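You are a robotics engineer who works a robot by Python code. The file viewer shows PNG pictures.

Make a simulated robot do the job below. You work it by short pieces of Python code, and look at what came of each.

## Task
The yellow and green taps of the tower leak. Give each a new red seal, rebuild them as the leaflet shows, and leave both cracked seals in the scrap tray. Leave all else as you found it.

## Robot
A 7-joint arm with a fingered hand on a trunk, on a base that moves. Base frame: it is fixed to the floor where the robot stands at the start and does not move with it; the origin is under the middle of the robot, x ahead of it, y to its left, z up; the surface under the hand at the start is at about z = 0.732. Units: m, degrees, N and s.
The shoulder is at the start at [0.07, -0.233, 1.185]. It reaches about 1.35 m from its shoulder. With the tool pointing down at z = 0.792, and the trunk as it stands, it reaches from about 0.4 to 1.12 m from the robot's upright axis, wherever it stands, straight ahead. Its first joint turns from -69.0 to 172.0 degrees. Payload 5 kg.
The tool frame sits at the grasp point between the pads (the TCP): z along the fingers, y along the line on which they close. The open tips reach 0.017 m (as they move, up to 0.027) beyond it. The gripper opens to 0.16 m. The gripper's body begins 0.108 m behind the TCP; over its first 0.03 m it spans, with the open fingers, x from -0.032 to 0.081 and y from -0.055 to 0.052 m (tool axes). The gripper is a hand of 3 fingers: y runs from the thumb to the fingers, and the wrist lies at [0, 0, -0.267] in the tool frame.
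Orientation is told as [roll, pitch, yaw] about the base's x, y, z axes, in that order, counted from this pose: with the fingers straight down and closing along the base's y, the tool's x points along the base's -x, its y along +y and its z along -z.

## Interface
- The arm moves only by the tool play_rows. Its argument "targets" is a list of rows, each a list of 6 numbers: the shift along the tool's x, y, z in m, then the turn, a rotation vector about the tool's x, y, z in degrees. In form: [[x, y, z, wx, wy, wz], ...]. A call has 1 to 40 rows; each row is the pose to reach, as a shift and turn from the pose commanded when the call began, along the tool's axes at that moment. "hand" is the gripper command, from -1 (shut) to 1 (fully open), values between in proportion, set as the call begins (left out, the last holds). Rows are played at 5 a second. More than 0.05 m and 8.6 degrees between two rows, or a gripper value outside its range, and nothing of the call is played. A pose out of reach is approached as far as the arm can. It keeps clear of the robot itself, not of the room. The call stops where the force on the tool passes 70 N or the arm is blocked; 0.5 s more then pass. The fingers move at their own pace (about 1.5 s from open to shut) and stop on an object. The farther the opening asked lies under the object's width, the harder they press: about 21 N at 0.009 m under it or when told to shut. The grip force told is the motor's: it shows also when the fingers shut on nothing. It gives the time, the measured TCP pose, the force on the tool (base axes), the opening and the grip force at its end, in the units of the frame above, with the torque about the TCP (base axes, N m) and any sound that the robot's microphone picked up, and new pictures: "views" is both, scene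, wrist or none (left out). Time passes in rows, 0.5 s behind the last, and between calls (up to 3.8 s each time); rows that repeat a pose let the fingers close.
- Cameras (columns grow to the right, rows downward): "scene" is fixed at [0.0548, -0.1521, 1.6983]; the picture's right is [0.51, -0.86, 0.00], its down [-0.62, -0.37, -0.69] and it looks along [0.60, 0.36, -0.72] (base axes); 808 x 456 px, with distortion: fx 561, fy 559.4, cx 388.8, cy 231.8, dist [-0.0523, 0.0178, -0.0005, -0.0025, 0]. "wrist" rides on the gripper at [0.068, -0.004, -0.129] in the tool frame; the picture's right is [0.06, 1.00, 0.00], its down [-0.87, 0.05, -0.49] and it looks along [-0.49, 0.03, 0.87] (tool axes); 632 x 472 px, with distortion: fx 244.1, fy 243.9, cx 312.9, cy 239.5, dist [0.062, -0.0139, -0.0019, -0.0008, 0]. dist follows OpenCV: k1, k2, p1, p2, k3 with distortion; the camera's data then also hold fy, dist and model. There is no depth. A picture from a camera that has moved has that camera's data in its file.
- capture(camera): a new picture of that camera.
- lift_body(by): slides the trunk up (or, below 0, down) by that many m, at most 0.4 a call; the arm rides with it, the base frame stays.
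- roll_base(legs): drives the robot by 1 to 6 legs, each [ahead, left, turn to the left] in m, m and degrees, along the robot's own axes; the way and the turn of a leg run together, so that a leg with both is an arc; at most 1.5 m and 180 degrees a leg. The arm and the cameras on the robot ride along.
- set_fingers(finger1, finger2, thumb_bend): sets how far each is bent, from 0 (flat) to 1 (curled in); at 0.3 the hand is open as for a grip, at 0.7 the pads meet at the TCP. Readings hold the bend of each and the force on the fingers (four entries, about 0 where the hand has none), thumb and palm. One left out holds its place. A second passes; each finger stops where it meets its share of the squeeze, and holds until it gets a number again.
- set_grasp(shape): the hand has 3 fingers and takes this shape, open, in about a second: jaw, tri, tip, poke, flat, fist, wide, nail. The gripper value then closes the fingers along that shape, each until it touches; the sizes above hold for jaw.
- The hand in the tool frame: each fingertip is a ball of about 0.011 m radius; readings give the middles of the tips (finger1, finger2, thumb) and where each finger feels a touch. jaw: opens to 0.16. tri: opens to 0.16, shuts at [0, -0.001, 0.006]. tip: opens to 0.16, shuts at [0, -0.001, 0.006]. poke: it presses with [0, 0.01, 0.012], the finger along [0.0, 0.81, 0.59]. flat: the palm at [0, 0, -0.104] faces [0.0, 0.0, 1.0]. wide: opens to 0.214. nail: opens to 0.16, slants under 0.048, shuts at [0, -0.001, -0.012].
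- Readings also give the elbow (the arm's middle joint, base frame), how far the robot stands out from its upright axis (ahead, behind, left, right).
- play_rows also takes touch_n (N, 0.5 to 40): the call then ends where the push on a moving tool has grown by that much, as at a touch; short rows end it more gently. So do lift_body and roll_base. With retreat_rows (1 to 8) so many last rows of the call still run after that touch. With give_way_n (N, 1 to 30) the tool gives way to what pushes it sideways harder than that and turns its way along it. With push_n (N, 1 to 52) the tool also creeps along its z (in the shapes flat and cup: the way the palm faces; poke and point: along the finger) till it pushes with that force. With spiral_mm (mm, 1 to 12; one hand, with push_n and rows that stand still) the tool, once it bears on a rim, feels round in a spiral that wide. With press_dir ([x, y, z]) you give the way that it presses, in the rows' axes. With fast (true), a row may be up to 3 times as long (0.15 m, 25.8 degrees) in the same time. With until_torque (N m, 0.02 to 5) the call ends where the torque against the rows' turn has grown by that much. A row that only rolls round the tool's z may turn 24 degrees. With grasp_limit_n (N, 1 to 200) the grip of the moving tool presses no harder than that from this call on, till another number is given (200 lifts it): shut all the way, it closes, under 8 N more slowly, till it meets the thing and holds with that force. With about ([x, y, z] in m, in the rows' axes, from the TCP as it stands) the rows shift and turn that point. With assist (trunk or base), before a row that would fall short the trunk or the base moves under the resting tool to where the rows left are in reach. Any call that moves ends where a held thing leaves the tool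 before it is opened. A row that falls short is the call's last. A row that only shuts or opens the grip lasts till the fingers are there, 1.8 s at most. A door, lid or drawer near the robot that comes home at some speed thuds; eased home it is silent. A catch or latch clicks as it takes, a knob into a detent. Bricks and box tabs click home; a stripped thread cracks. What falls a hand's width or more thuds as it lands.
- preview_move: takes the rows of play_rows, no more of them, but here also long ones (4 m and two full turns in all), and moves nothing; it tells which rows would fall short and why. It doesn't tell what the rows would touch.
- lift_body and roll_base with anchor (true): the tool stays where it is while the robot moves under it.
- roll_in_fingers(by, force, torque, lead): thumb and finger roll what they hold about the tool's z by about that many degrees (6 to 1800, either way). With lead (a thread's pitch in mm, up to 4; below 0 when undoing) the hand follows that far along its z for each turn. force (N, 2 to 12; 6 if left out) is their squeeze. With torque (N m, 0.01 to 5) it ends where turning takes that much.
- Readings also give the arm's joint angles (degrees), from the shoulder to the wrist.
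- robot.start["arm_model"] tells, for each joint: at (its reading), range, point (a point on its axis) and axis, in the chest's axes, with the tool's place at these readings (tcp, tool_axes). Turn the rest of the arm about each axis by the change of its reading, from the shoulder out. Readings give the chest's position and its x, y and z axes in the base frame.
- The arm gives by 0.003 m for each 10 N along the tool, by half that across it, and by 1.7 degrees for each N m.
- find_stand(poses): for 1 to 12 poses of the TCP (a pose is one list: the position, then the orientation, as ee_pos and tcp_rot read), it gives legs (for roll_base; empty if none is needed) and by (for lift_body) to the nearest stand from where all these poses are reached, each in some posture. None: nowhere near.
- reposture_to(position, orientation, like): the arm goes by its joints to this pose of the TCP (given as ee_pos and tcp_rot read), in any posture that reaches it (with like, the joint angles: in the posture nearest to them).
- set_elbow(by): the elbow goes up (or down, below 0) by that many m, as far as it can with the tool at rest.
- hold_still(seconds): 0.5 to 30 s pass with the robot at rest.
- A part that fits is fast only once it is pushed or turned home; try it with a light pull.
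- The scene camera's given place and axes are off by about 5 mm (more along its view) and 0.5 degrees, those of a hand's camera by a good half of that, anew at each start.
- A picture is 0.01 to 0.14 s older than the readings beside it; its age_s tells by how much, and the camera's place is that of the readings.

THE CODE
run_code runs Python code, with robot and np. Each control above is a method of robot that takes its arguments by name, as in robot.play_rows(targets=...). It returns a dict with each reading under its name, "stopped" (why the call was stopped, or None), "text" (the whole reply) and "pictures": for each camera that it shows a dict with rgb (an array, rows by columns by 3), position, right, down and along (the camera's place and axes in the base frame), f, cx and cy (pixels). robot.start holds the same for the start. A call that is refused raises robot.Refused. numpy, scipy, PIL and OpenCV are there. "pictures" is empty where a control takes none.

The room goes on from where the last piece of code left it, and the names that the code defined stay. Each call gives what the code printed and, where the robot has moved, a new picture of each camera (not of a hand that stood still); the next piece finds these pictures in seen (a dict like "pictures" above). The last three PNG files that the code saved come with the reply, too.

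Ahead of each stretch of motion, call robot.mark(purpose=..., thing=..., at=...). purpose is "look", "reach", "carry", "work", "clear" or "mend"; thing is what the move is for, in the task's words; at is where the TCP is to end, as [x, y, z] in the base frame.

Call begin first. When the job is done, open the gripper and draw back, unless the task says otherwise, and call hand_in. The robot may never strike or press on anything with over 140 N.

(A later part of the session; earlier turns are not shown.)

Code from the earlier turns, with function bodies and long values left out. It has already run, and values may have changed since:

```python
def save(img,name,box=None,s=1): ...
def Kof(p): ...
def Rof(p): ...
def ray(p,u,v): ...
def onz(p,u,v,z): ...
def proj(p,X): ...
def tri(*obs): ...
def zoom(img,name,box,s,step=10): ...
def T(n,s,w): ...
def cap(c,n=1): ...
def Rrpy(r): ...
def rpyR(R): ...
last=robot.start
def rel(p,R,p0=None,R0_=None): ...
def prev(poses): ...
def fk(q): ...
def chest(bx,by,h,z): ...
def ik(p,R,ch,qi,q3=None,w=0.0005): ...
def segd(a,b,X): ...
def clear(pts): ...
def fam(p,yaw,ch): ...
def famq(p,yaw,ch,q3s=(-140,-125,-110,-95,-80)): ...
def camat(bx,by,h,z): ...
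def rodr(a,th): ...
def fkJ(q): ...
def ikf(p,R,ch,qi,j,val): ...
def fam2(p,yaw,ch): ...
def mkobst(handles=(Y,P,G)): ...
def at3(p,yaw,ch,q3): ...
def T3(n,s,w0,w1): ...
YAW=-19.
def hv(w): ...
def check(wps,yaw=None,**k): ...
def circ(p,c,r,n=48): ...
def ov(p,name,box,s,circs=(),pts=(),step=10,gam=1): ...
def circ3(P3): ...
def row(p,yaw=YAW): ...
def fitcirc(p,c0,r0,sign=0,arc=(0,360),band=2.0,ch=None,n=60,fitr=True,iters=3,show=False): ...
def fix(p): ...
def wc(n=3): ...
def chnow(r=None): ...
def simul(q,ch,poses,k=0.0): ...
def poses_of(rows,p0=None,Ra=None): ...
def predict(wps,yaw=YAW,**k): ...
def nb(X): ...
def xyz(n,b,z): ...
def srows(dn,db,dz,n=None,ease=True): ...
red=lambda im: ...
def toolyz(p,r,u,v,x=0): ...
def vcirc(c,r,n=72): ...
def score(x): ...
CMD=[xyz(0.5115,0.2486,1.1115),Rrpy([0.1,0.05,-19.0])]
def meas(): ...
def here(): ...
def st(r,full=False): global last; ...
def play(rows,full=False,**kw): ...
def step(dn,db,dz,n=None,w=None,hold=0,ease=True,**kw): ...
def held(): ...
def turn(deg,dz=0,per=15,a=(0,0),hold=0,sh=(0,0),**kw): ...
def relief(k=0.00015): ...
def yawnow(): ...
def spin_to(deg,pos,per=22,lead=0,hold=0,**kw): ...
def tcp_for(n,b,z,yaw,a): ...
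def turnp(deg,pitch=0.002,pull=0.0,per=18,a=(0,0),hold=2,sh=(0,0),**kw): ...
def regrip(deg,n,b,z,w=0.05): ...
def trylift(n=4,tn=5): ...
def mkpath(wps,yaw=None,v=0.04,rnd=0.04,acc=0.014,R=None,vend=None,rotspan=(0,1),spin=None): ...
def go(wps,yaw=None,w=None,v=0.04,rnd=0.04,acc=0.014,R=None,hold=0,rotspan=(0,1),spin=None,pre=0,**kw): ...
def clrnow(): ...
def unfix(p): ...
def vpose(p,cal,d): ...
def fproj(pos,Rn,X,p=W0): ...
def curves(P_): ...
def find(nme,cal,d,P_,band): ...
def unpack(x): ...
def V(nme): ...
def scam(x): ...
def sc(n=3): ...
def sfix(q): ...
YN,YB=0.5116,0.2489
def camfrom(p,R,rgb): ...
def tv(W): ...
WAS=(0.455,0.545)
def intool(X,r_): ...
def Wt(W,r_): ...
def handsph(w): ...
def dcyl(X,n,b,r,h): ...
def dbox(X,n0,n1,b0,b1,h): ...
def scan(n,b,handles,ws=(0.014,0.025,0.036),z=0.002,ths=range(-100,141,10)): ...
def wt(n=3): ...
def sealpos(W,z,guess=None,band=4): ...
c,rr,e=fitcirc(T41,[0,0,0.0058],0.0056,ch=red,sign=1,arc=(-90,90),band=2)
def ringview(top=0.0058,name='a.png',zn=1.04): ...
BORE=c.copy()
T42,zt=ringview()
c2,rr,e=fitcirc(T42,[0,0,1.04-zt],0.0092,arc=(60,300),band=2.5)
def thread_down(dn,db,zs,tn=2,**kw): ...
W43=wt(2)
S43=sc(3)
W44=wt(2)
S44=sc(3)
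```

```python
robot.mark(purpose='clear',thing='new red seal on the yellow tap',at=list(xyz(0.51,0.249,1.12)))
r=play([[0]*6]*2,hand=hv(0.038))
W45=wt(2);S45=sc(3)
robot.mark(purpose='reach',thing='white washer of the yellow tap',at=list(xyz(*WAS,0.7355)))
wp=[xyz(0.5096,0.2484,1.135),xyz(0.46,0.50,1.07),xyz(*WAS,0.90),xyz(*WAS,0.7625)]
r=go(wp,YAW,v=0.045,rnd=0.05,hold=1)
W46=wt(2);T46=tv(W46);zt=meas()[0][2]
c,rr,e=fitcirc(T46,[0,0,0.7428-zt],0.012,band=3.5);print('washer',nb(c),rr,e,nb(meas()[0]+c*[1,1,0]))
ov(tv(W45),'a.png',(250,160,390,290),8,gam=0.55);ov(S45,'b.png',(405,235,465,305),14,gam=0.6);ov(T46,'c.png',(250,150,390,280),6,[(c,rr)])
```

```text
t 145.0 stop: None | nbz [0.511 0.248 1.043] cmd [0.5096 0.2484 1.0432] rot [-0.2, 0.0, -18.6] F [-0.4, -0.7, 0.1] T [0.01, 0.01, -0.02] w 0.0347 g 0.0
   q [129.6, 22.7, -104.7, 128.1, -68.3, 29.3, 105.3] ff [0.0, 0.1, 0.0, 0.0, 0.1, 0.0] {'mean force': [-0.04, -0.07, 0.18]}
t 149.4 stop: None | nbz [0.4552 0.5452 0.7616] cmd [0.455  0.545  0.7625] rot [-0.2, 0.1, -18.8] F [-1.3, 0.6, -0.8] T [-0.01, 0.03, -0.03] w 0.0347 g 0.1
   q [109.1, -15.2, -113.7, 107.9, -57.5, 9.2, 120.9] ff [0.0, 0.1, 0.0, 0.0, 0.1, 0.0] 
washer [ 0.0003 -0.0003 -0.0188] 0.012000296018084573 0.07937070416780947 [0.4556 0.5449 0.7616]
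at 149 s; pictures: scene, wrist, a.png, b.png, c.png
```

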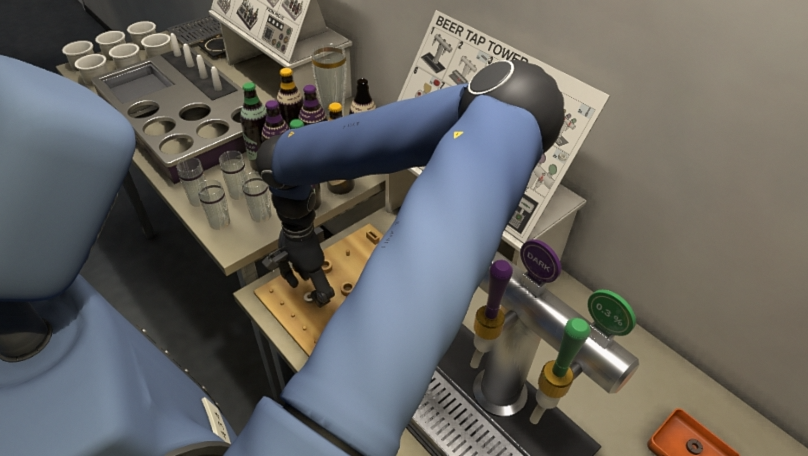

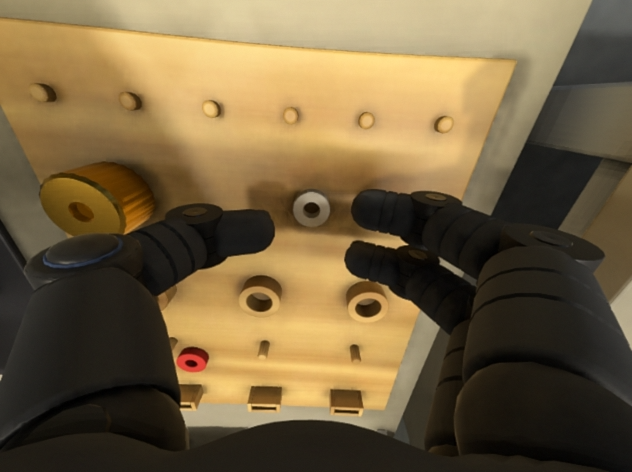

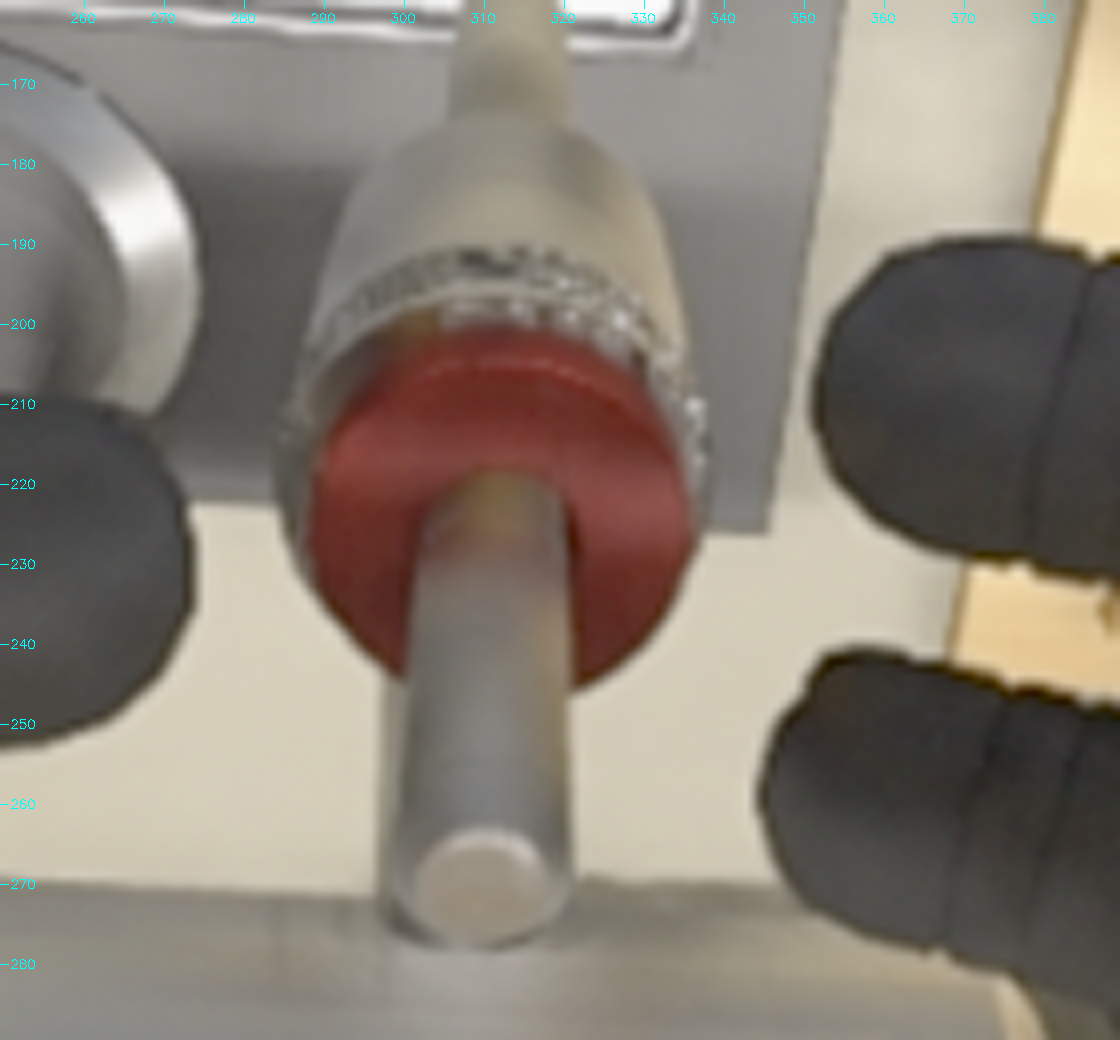

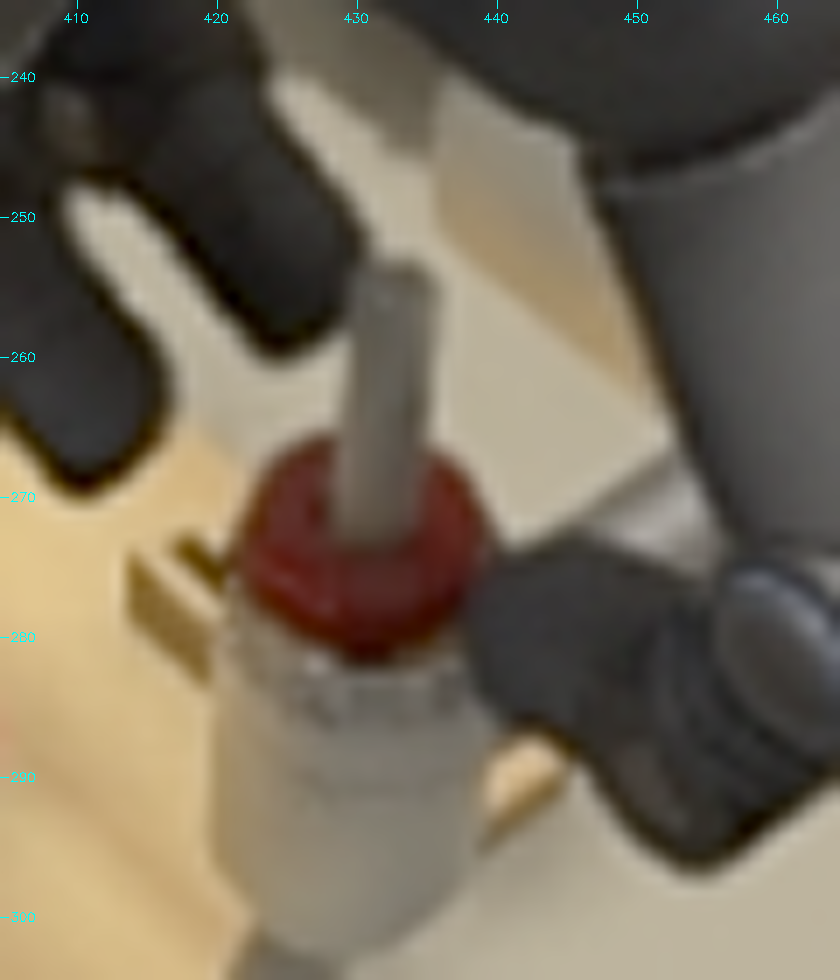

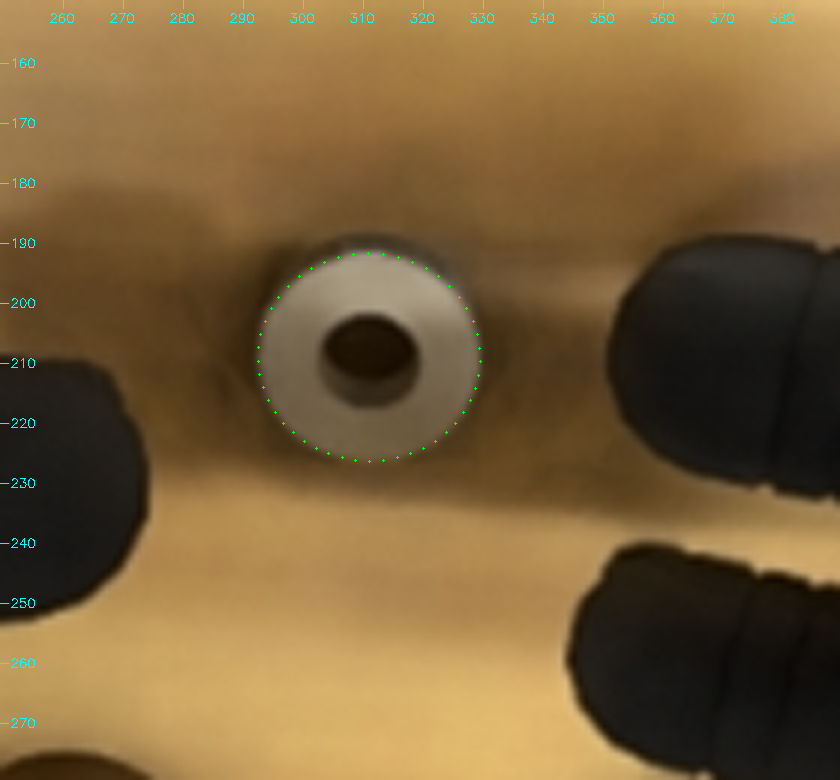

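```python
r=go([xyz(0.4552,0.5448,0.7365)],None,v=0.02,acc=0.008,hold=0)
r=play([[0]*6]*2,hand=-1,grasp_limit_n=8);held()
W47=wt(2);T47=tv(W47)
t=last.get('touch');assert t and all(x is not None for x in t)
robot.mark(purpose='carry',thing='white washer onto the stem of the yellow tap',at=list(xyz(YN,YB,1.052)))
wp=[xyz(0.455,0.545,0.92),xyz(0.47,0.42,1.14),xyz(0.5103,0.2482,1.145),xyz(0.5103,0.2482,1.097)]
r=go(wp,YAW,v=0.045,rnd=0.08,acc=0.011,hold=2);held()
W48=wt(3);T48=tv(W48);zt=meas()[0][2]
BORE,rr,e=fitcirc(T48,[0,0,0.0072],0.0055,band=2);print('bore',nb(BORE),rr,e)
T48,zt=ringview(zn=1.048)
c2,rr,e=fitcirc(T48,[0,0,1.048-zt],0.0135,ch=red,sign=-1,arc=[(75,130),(230,285)],band=3,fitr=False);print('seal',nb(c2),rr,e,'err',nb(c2-BORE))
ov(T47,'b.png',(250,160,390,290),6,gam=0.55)
```

```text
t 150.7 stop: None | nbz [0.4566 0.5442 0.7358] cmd [0.4552 0.5448 0.7365] rot [-0.2, 0.2, -18.8] F [0.4, 0.4, -0.5] T [0.0, 0.0, 0.01] w 0.0347 g 0.0
   q [107.4, -15.9, -115.8, 107.1, -56.4, 7.6, 120.4] ff [0.0, 0.0, 0.1, 0.0, 0.0, 0.1] 
t 152.5 stop: None | nbz [0.4566 0.5442 0.7358] cmd [0.4552 0.5448 0.7365] rot [-0.2, 0.1, -18.8] F [-0.5, -1.4, -0.3] T [0.03, 0.02, -0.01] w 0.0106 g 8.5
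   q [107.4, -15.9, -115.8, 107.1, -56.4, 7.6, 120.4] ff [4.1, 4.6, 0.0, 0.1, 6.6, 0.1] {'mean force': [-0.12, -0.15, 0.35], 'touch': [[0.0088, 0.0068, -0.0022], [-0.0088, 0.007, -0.0019], [0.0005, -0.0127, -0.0021]]}
tips centre [0.0002 0.0012] r 0.0092 nbz [0.4564 0.5454 0.7303] [[0.0154, 0.0145, -0.0116], [-0.0145, 0.015, -0.0117], [-0.0003, -0.0189, -0.0135]] [[0.0088, 0.0068, -0.0022], [-0.0088, 0.007, -0.0019], [0.0005, -0.0127, -0.0021]]
t 157.3 stop: None | nbz [0.5111 0.2493 1.096 ] cmd [0.5103 0.2482 1.097 ] rot [-0.3, 0.1, -18.8] F [0.6, 0.1, 0.1] T [-0.01, -0.01, 0.0] w 0.0103 g 7.7
   q [136.0, 22.9, -106.0, 126.1, -66.6, 35.6, 103.6] ff [4.9, 5.7, 0.0, 0.0, 7.0, 0.0] {'mean force': [-0.31, 0.13, -0.13], 'touch': [[0.0087, 0.0066, -0.002], [-0.0092, 0.0073, -0.0019], [-0.0001, -0.0105, -0.0012]]}
tips centre [0.0002 0.0012] r 0.0092 nbz [0.5108 0.2505 1.0905] [[0.0154, 0.0145, -0.0116], [-0.0145, 0.015, -0.0117], [-0.0003, -0.0189, -0.0135]] [[0.0087, 0.0066, -0.002], [-0.0092, 0.0073, -0.0019], [-0.0001, -0.0105, -0.0012]]
bore [-0.0003  0.0008  0.0072] 0.005510250820164072 0.176164218238096
seal [-0.      0.0013 -0.048 ] 0.0135 0.30988538733831683 err [ 0.0003  0.0005 -0.0552]
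at 157 s; pictures: scene, wrist, a.png, b.png
```

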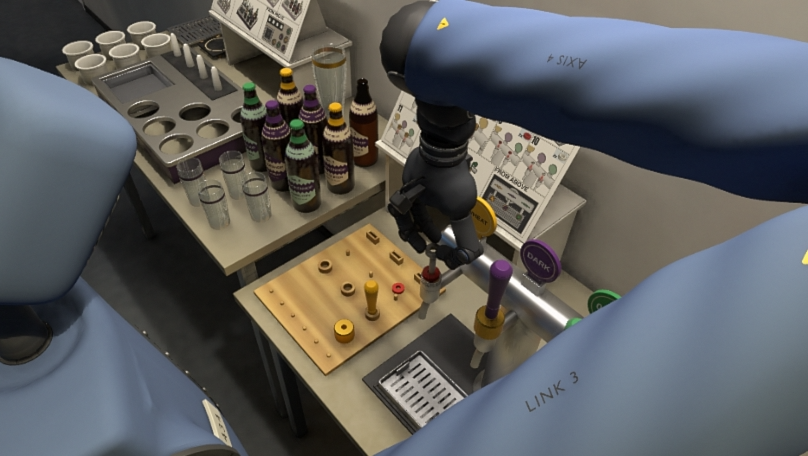

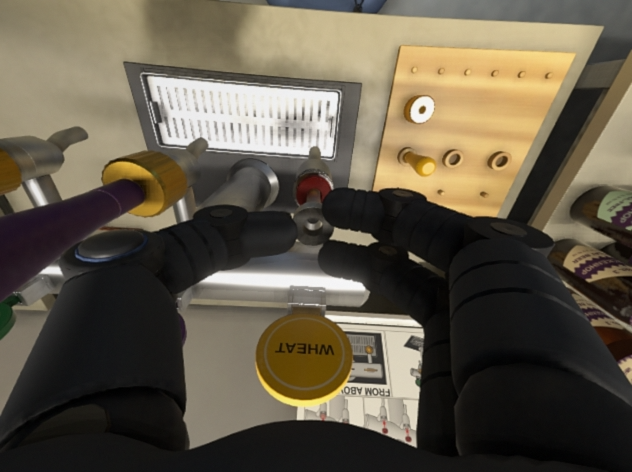

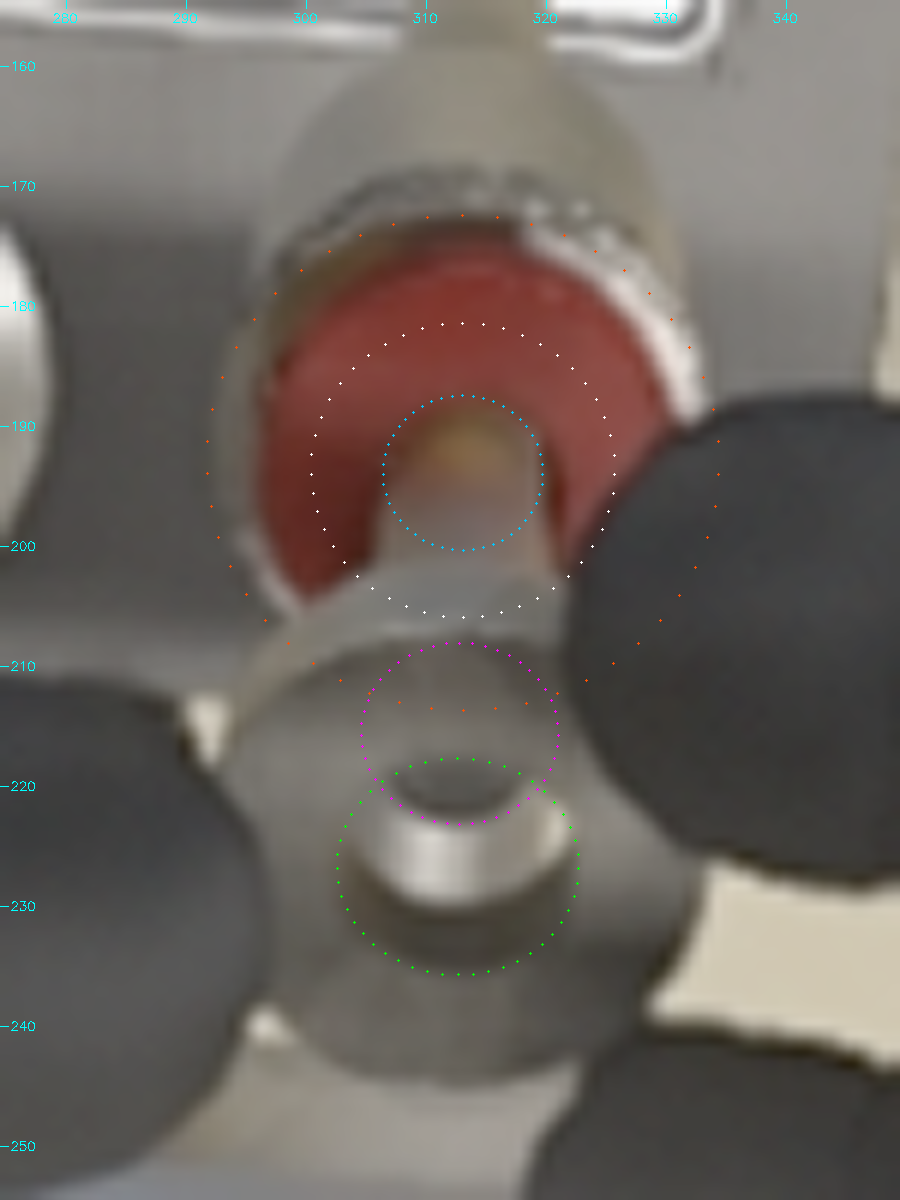

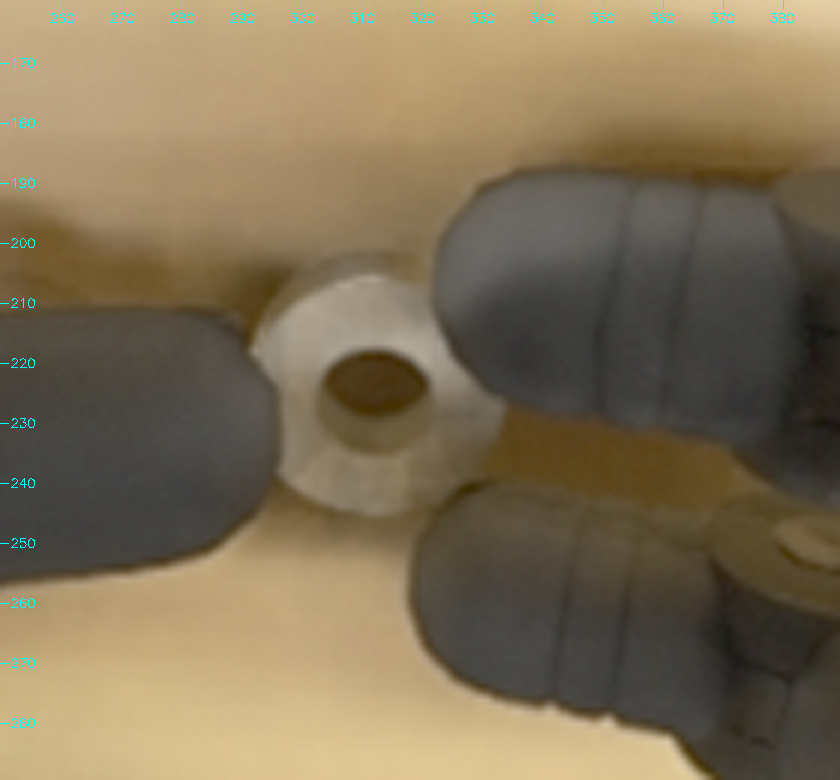

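```python
R=here()[1];zs=[0.002,0.005,0.008,0.011,0.015,0.02,0.025,0.03,0.035,0.039,0.042,0.045,0.048,0.05]
r=play([[*(R.T@xyz(0.0003-0.0008*z/0.05,0.0002*z/0.05,-z)),0,0,0] for z in zs],touch_n=3);held()
W49=wt(2);S49=sc(3)
ov(tv(W49),'a.png',(250,160,390,290),8,gam=0.55);ov(S49,'b.png',(405,235,465,305),14,gam=0.6)
```

```text
t 160.7 stop: stopped in row 14: the force on the tool changed by as much as was asked; the commanded pose now lies on the row's line, as far along as the tool got | nbz [0.5122 0.2486 1.052 ] cmd [0.5099 0.2484 1.052 ] rot [-0.3, 0.1, -18.8] F [0.3, -0.3, 1.8] T [-0.03, -0.01, 0.0] w 0.0103 g 8.4
   q [132.8, 22.2, -107.5, 127.8, -65.2, 30.8, 105.2] ff [5.3, 6.0, 0.0, 0.0, 7.5, 0.0] {'touch': [[0.0087, 0.0074, -0.0018], [-0.0089, 0.0072, -0.0022], [0.0, -0.0106, -0.0022]]}
tips centre [0.0002 0.0012] r 0.0092 nbz [0.5119 0.2499 1.0465] [[0.0154, 0.0145, -0.0116], [-0.0145, 0.015, -0.0117], [-0.0003, -0.0189, -0.0135]] [[0.0087, 0.0074, -0.0018], [-0.0089, 0.0072, -0.0022], [0.0, -0.0106, -0.0022]]
at 161 s; pictures: scene, wrist, a.png, b.png
```

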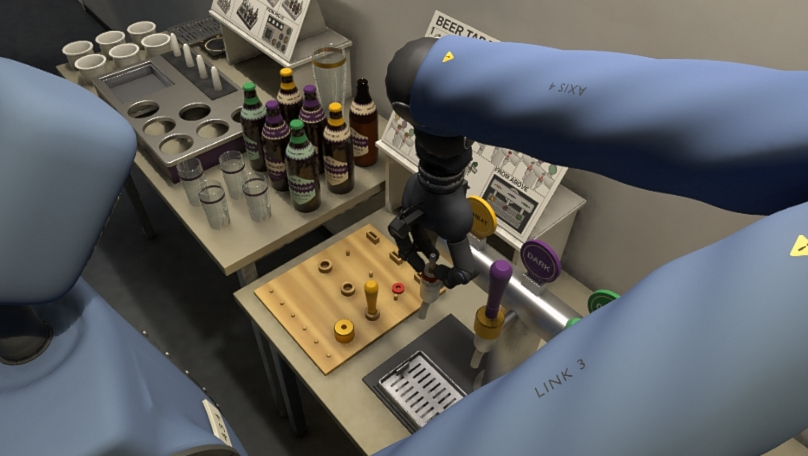

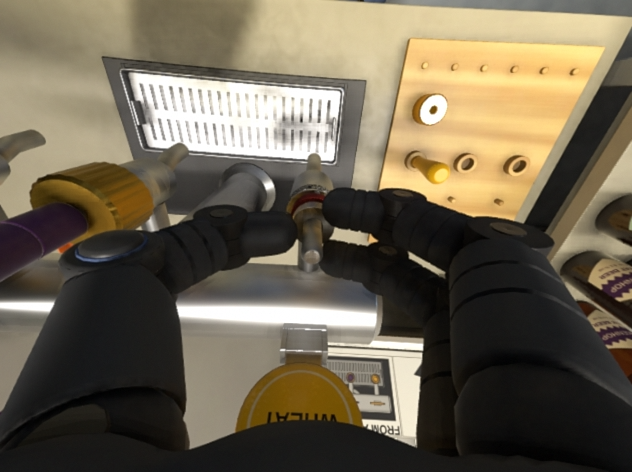

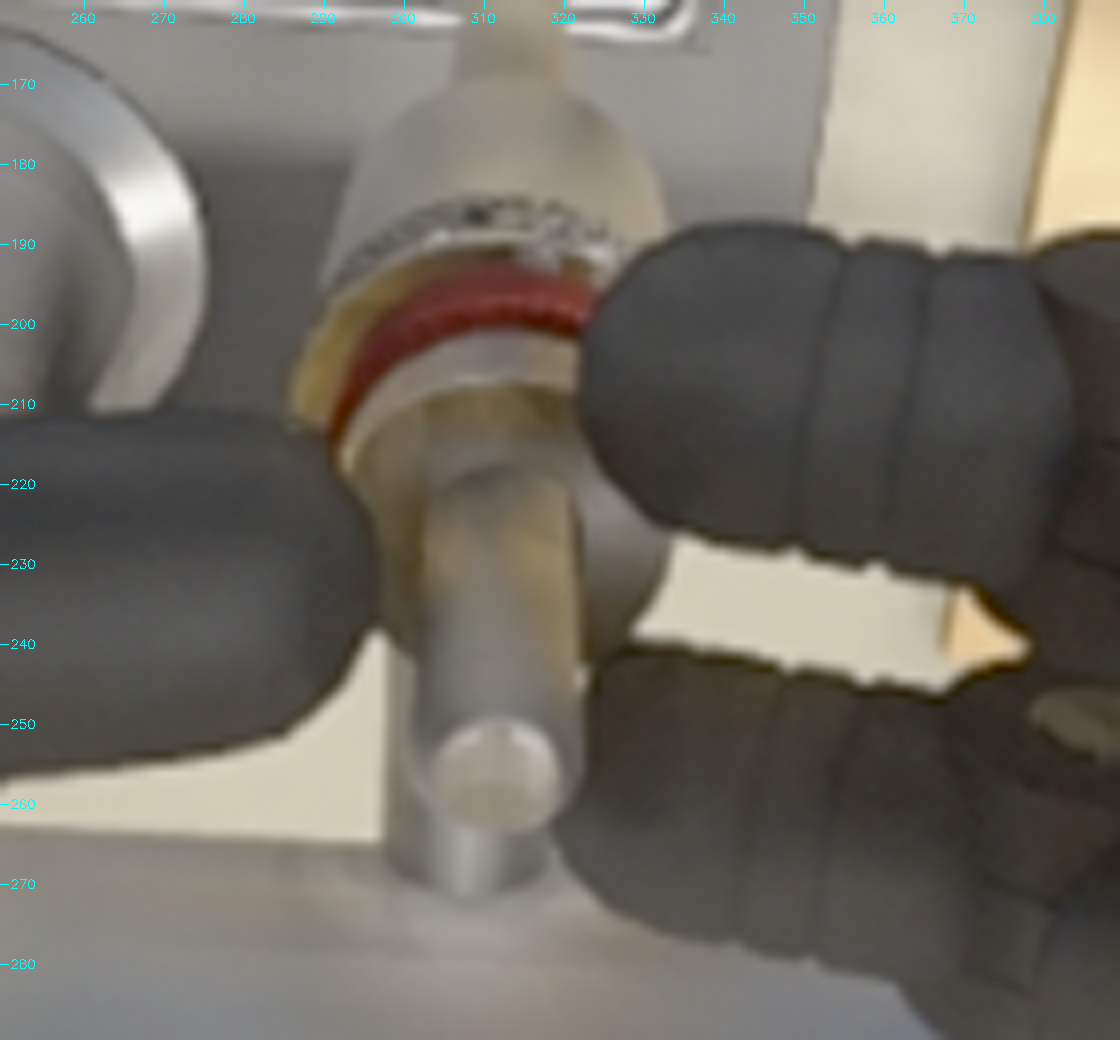

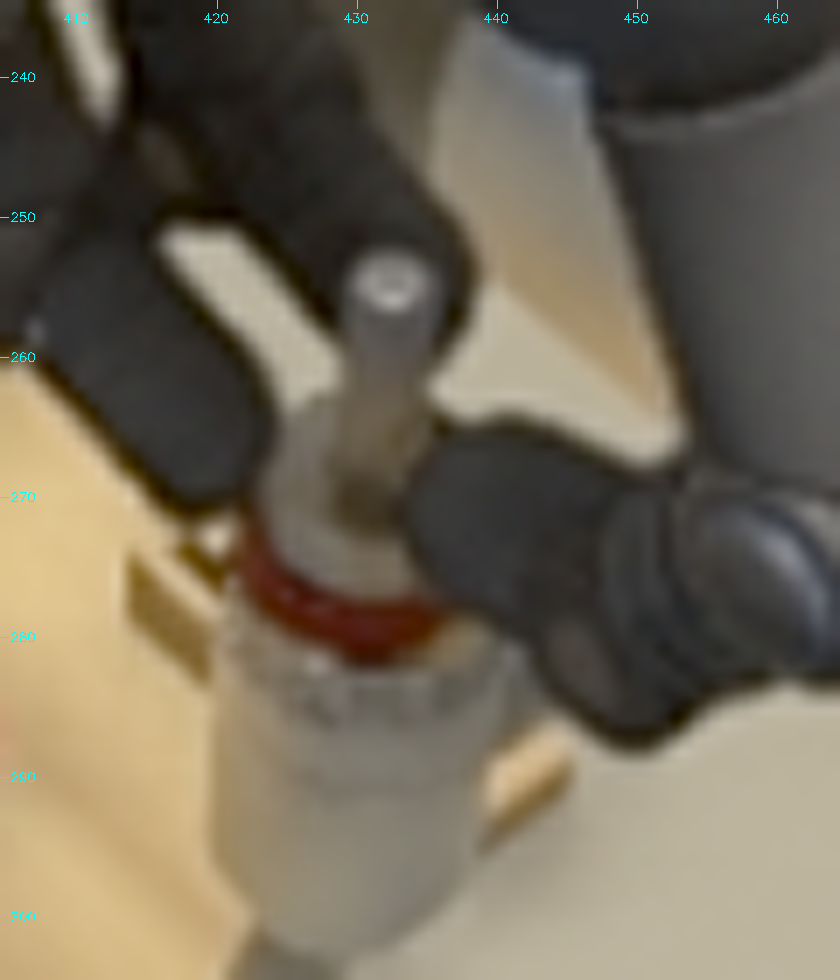

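```python
robot.mark(purpose='clear',thing='white washer on the yellow tap',at=list(xyz(0.51,0.249,1.12)))
r=play([[0]*6]*2,hand=hv(0.038))
W50=wt(2);S50=sc(3)
robot.mark(purpose='reach',thing='brass bonnet of the yellow tap',at=list(xyz(0.4565,0.42,0.754)))
wp=[xyz(0.5099,0.2484,1.135),xyz(0.46,0.41,1.12),xyz(0.4555,0.42,0.88)]
r=go(wp,YAW,v=0.045,rnd=0.05)
r=st(robot.set_grasp(shape='tip'))
W51=wt(2);c,rr,e=fitcirc(W51,xyz(0.4565,0.4207,0.764),0.019,band=3);print('bonnet',nb(c),rr,e)
ov(tv(W50),'a.png',(250,160,390,290),8,gam=0.55);ov(S50,'b.png',(405,235,465,305),14,gam=0.6);ov(W51,'c.png',(270,130,360,220),8,[(c,rr)])
```

```text
t 162.2 stop: None | nbz [0.5121 0.2486 1.0517] cmd [0.5099 0.2484 1.052 ] rot [-0.2, 0.2, -18.7] F [-0.4, 0.0, -0.1] T [0.01, -0.01, 0.0] w 0.0359 g 0.0
   q [132.7, 22.2, -107.5, 127.8, -65.2, 30.7, 105.2] ff [0.0, 0.0, 0.0, 0.0, 0.1, 0.1] {'mean force': [-0.08, -0.05, 0.3]}
t 165.3 stop: None | nbz [0.4561 0.422  0.8798] cmd [0.4555 0.42   0.88  ] rot [-0.2, 0.2, -18.7] F [0.3, -0.1, 0.3] T [0.02, 0.01, 0.02] w 0.0359 g 0.0
   q [119.2, -0.5, -109.2, 123.1, -58.5, 14.6, 121.7] ff [0.1, 0.0, 0.0, 0.0, 0.0, 0.1] 
t 166.2 stop: None | nbz [0.4562 0.4221 0.88  ] cmd [0.4555 0.42   0.88  ] rot [-0.3, 0.1, -18.6] F [0.5, 0.9, 0.3] T [-0.02, 0.01, 0.0] w 0.1591 g 0.1
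   q [119.2, -0.5, -109.1, 123.1, -58.5, 14.6, 121.7] ff [0.0, 0.0, 0.1, 0.0, 0.1, 0.0] 
bonnet [0.457  0.4213 0.764 ] 0.019240520738934414 0.5085808041174477
at 166 s; pictures: scene, wrist, a.png, b.png, c.png
```

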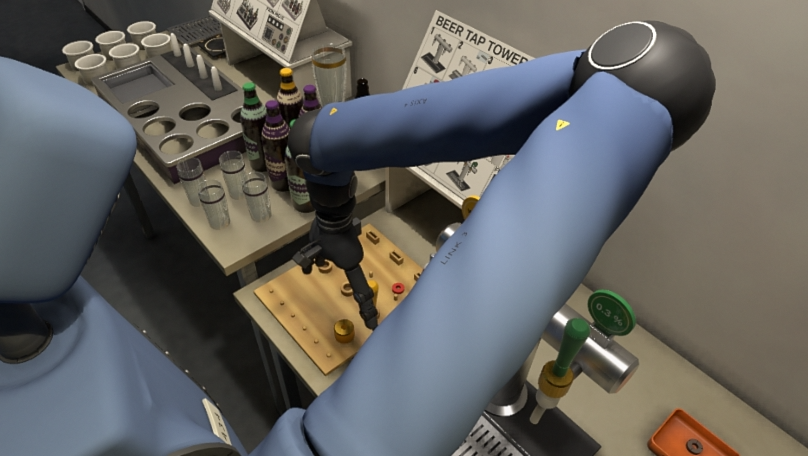

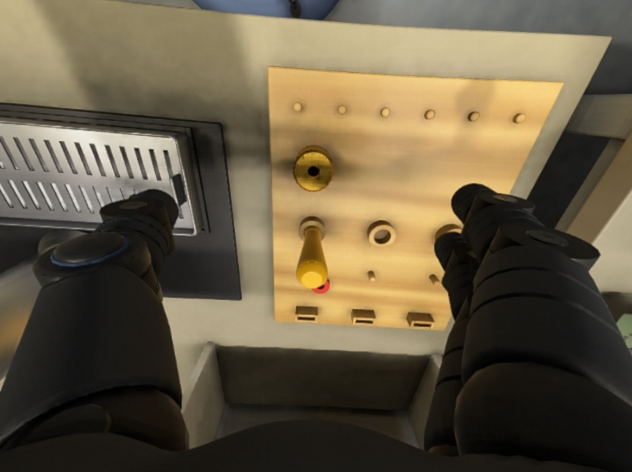

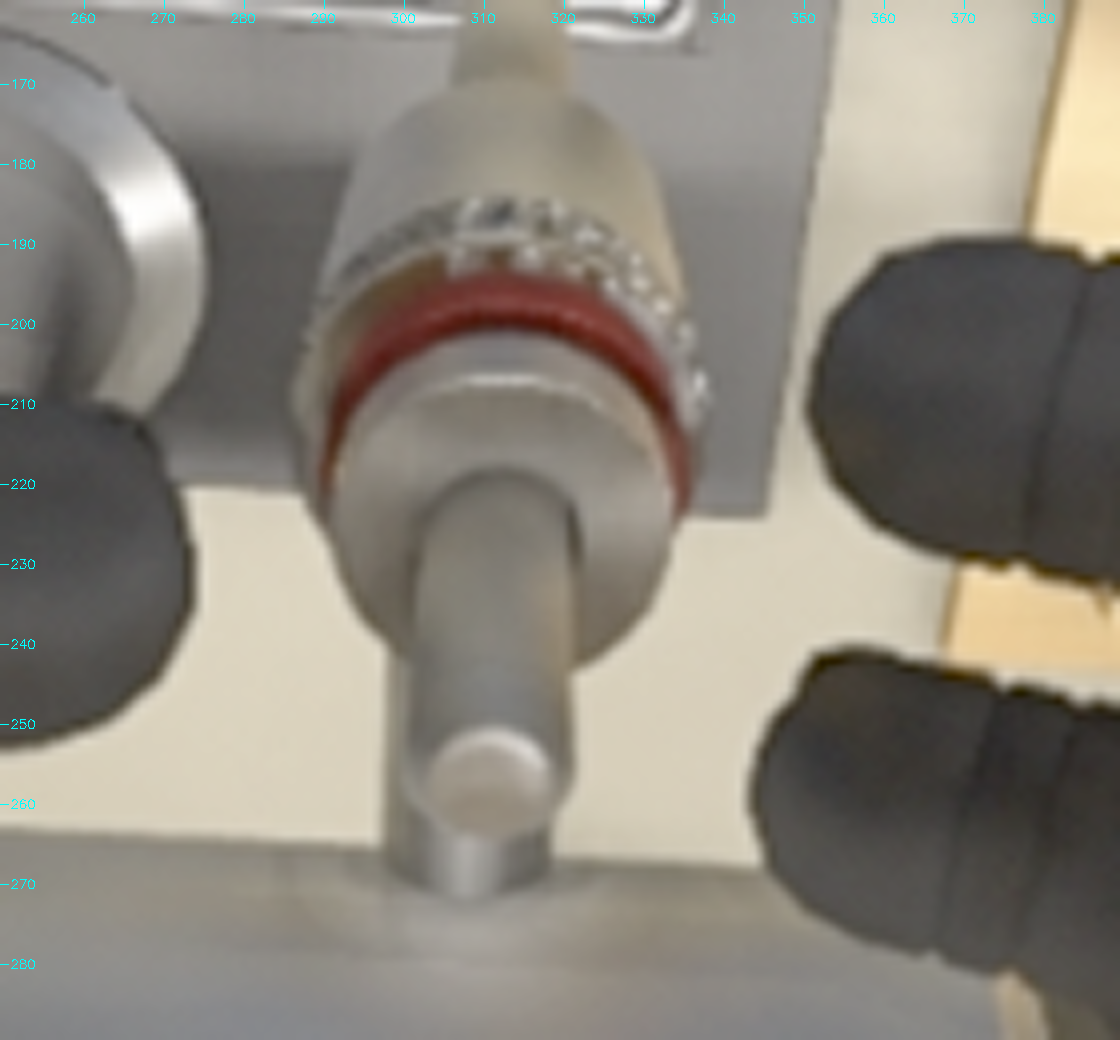

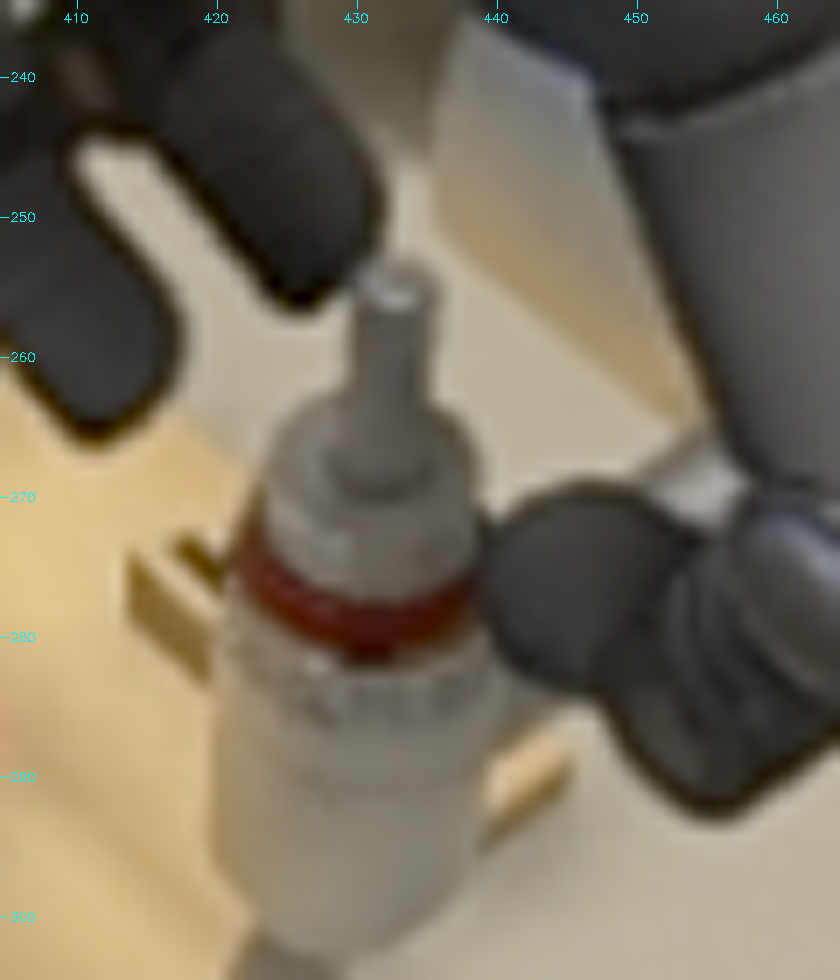

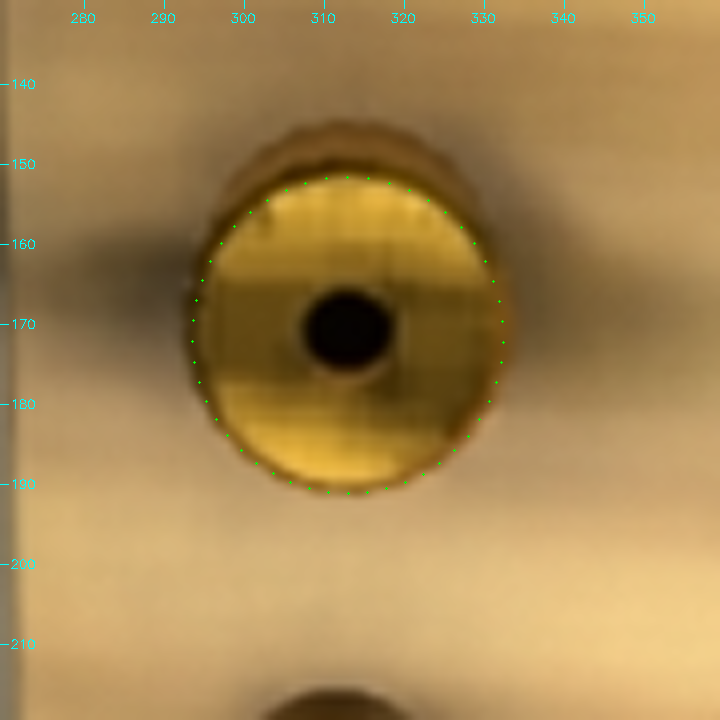

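```python
CMD[1]=Rrpy([-0.24,0.14,-18.72])
r=go([xyz(0.4558,0.4195,0.7545)],YAW,w=0.056,v=0.025,acc=0.009,hold=1)
r=play([[0]*6]*3,hand=-1,grasp_limit_n=200);held()
W52=wt(3);T52=tv(W52)
c,rr,e=fitcirc(T52,[0,0,0.764-meas()[0][2]],0.0056,band=3);print('bore',nb(c),rr,e);c1,rr1,e=fitcirc(T52,c,0.0187,band=2);print('top',nb(c1),rr1,e)
ov(T52,'a.png',(250,160,390,290),8,[(c,rr),(c1,rr1)],gam=0.7)
```

```text
t 169.1 stop: None | nbz [0.4558 0.4208 0.7518] cmd [0.4558 0.4195 0.7545] rot [0.1, 0.0, -19.3] F [0.5, -0.9, 0.5] T [0.03, -0.01, 0.0] w 0.0571 g 0.1
   q [109.5, -4.4, -117.6, 120.5, -55.5, 2.9, 120.6] ff [0.0, 0.1, 0.0, 0.0, 0.0, 0.0] 
t 171.4 stop: None | nbz [0.4556 0.4209 0.7516] cmd [0.4558 0.4195 0.7545] rot [0.1, 0.0, -19.3] F [-0.1, -0.7, -0.6] T [0.04, 0.02, 0.03] w 0.0332 g 17.7
   q [109.5, -4.4, -117.6, 120.5, -55.5, 2.9, 120.6] ff [7.6, 5.8, 0.0, 0.0, 13.8, 0.0] {'mean force': [0.02, 0.01, -0.05], 'touch': [[0.0123, 0.0163, 0.0058], [-0.0097, 0.0189, 0.0056], [-0.0012, -0.0199, 0.004]]}
tips centre [-0.     -0.0004] r 0.0177 nbz [0.4556 0.4205 0.7461] [[0.0149, 0.0241, 0.0056], [-0.0139, 0.0247, 0.0059], [0.0007, -0.0291, 0.0032]] [[0.0123, 0.0163, 0.0058], [-0.0097, 0.0189, 0.0056], [-0.0012, -0.0199, 0.004]]
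bore [-0.0008  0.0008  0.0124] 0.0048355853350941155 0.2584017534340099
top [0.001  0.0006 0.0124] 0.018806010858809938 0.2651928656480477
at 171 s; pictures: scene, wrist, a.png
```

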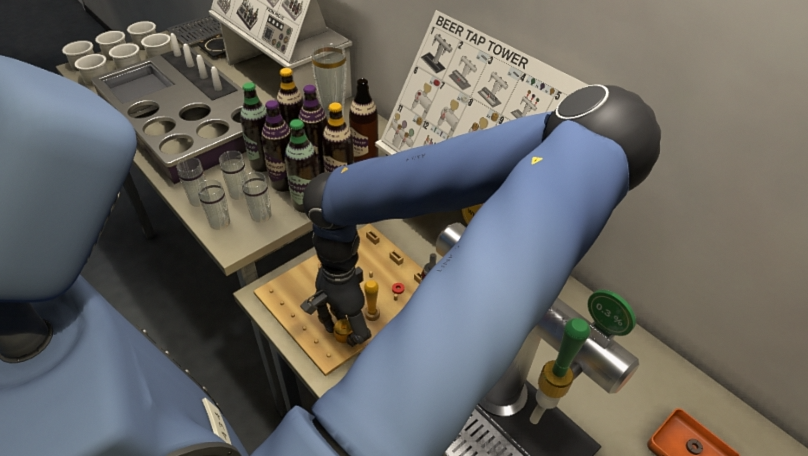

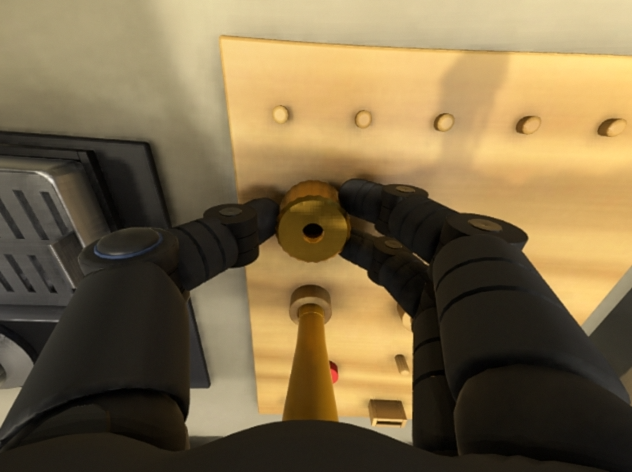

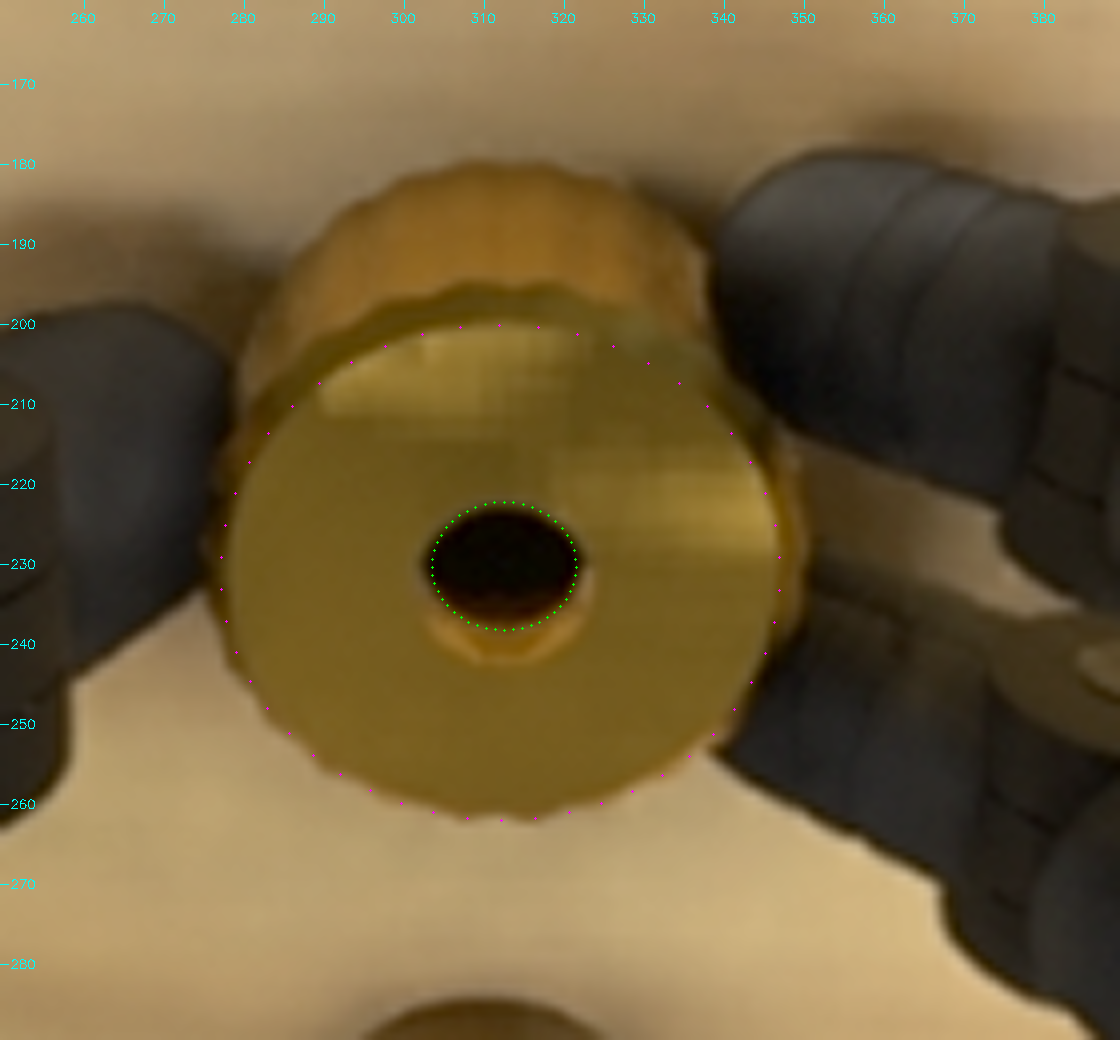

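```python
BC=onz(T52,312.5,232.3,0.0124);print(nb(BC))
robot.mark(purpose='carry',thing='brass bonnet onto the yellow tap',at=list(xyz(YN,YB,1.056)))
wp=[xyz(0.457,0.42,1.12),xyz(0.5108,0.2485,1.175),xyz(0.5108,0.2485,1.117)]
rows=mkpath(wp,YAW+269,v=0.04,rnd=0.07,rotspan=(0.2,0.9),spin=-269);print(len(rows),robot.preview_move(targets=rows)['text'])
r=play(rows+[rows[-1]]*2,fast=True);held()
W53=wt(3);T53=tv(W53);S53=sc(3);zt=meas()[0][2]
cs=[(np.r_[BC[:2],z-zt],rr) for z,rr in ((zt+0.0124,0.0187),(zt-0.0195,0.02),(1.0575,0.012),(1.048,0.0135),(1.04,0.016))]
ov(T53,'a.png',(270,145,355,265),10,cs,gam=0.7);ov(S53,'b.png',(405,215,465,305),11,gam=0.6)
```

```text
[0.0004 0.0008 0.0124]
22 every row is in reach
fingertips at the last pose, as now bent (base frame): [[0.591, 0.077, 1.109], [0.581, 0.049, 1.109], [0.536, 0.081, 1.111]]
t 176.5 stop: None | nbz [0.5119 0.2481 1.1158] cmd [0.5108 0.2485 1.117 ] rot [0.1, 0.0, -110.2] F [0.5, 0.7, -1.1] T [0.02, 0.03, -0.01] w 0.0322 g 20.7
   q [150.6, 18.2, -121.9, 126.1, -48.0, 40.4, -162.7] ff [10.2, 8.7, 0.0, 0.0, 18.1, 0.0] {'mean force': [0.22, 0.09, -1.0], 'touch': [[0.0124, 0.0168, 0.0064], [-0.0105, 0.0184, 0.006], [-0.0009, -0.0193, 0.0041]]}
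tips centre [-0.      0.0003] r 0.0170 nbz [0.5123 0.2481 1.1103] [[0.0149, 0.0241, 0.0056], [-0.0139, 0.0247, 0.0059], [0.0001, -0.0277, 0.004]] [[0.0124, 0.0168, 0.0064], [-0.0105, 0.0184, 0.006], [-0.0009, -0.0193, 0.0041]]
at 176 s; pictures: scene, wrist, a.png, b.png
```

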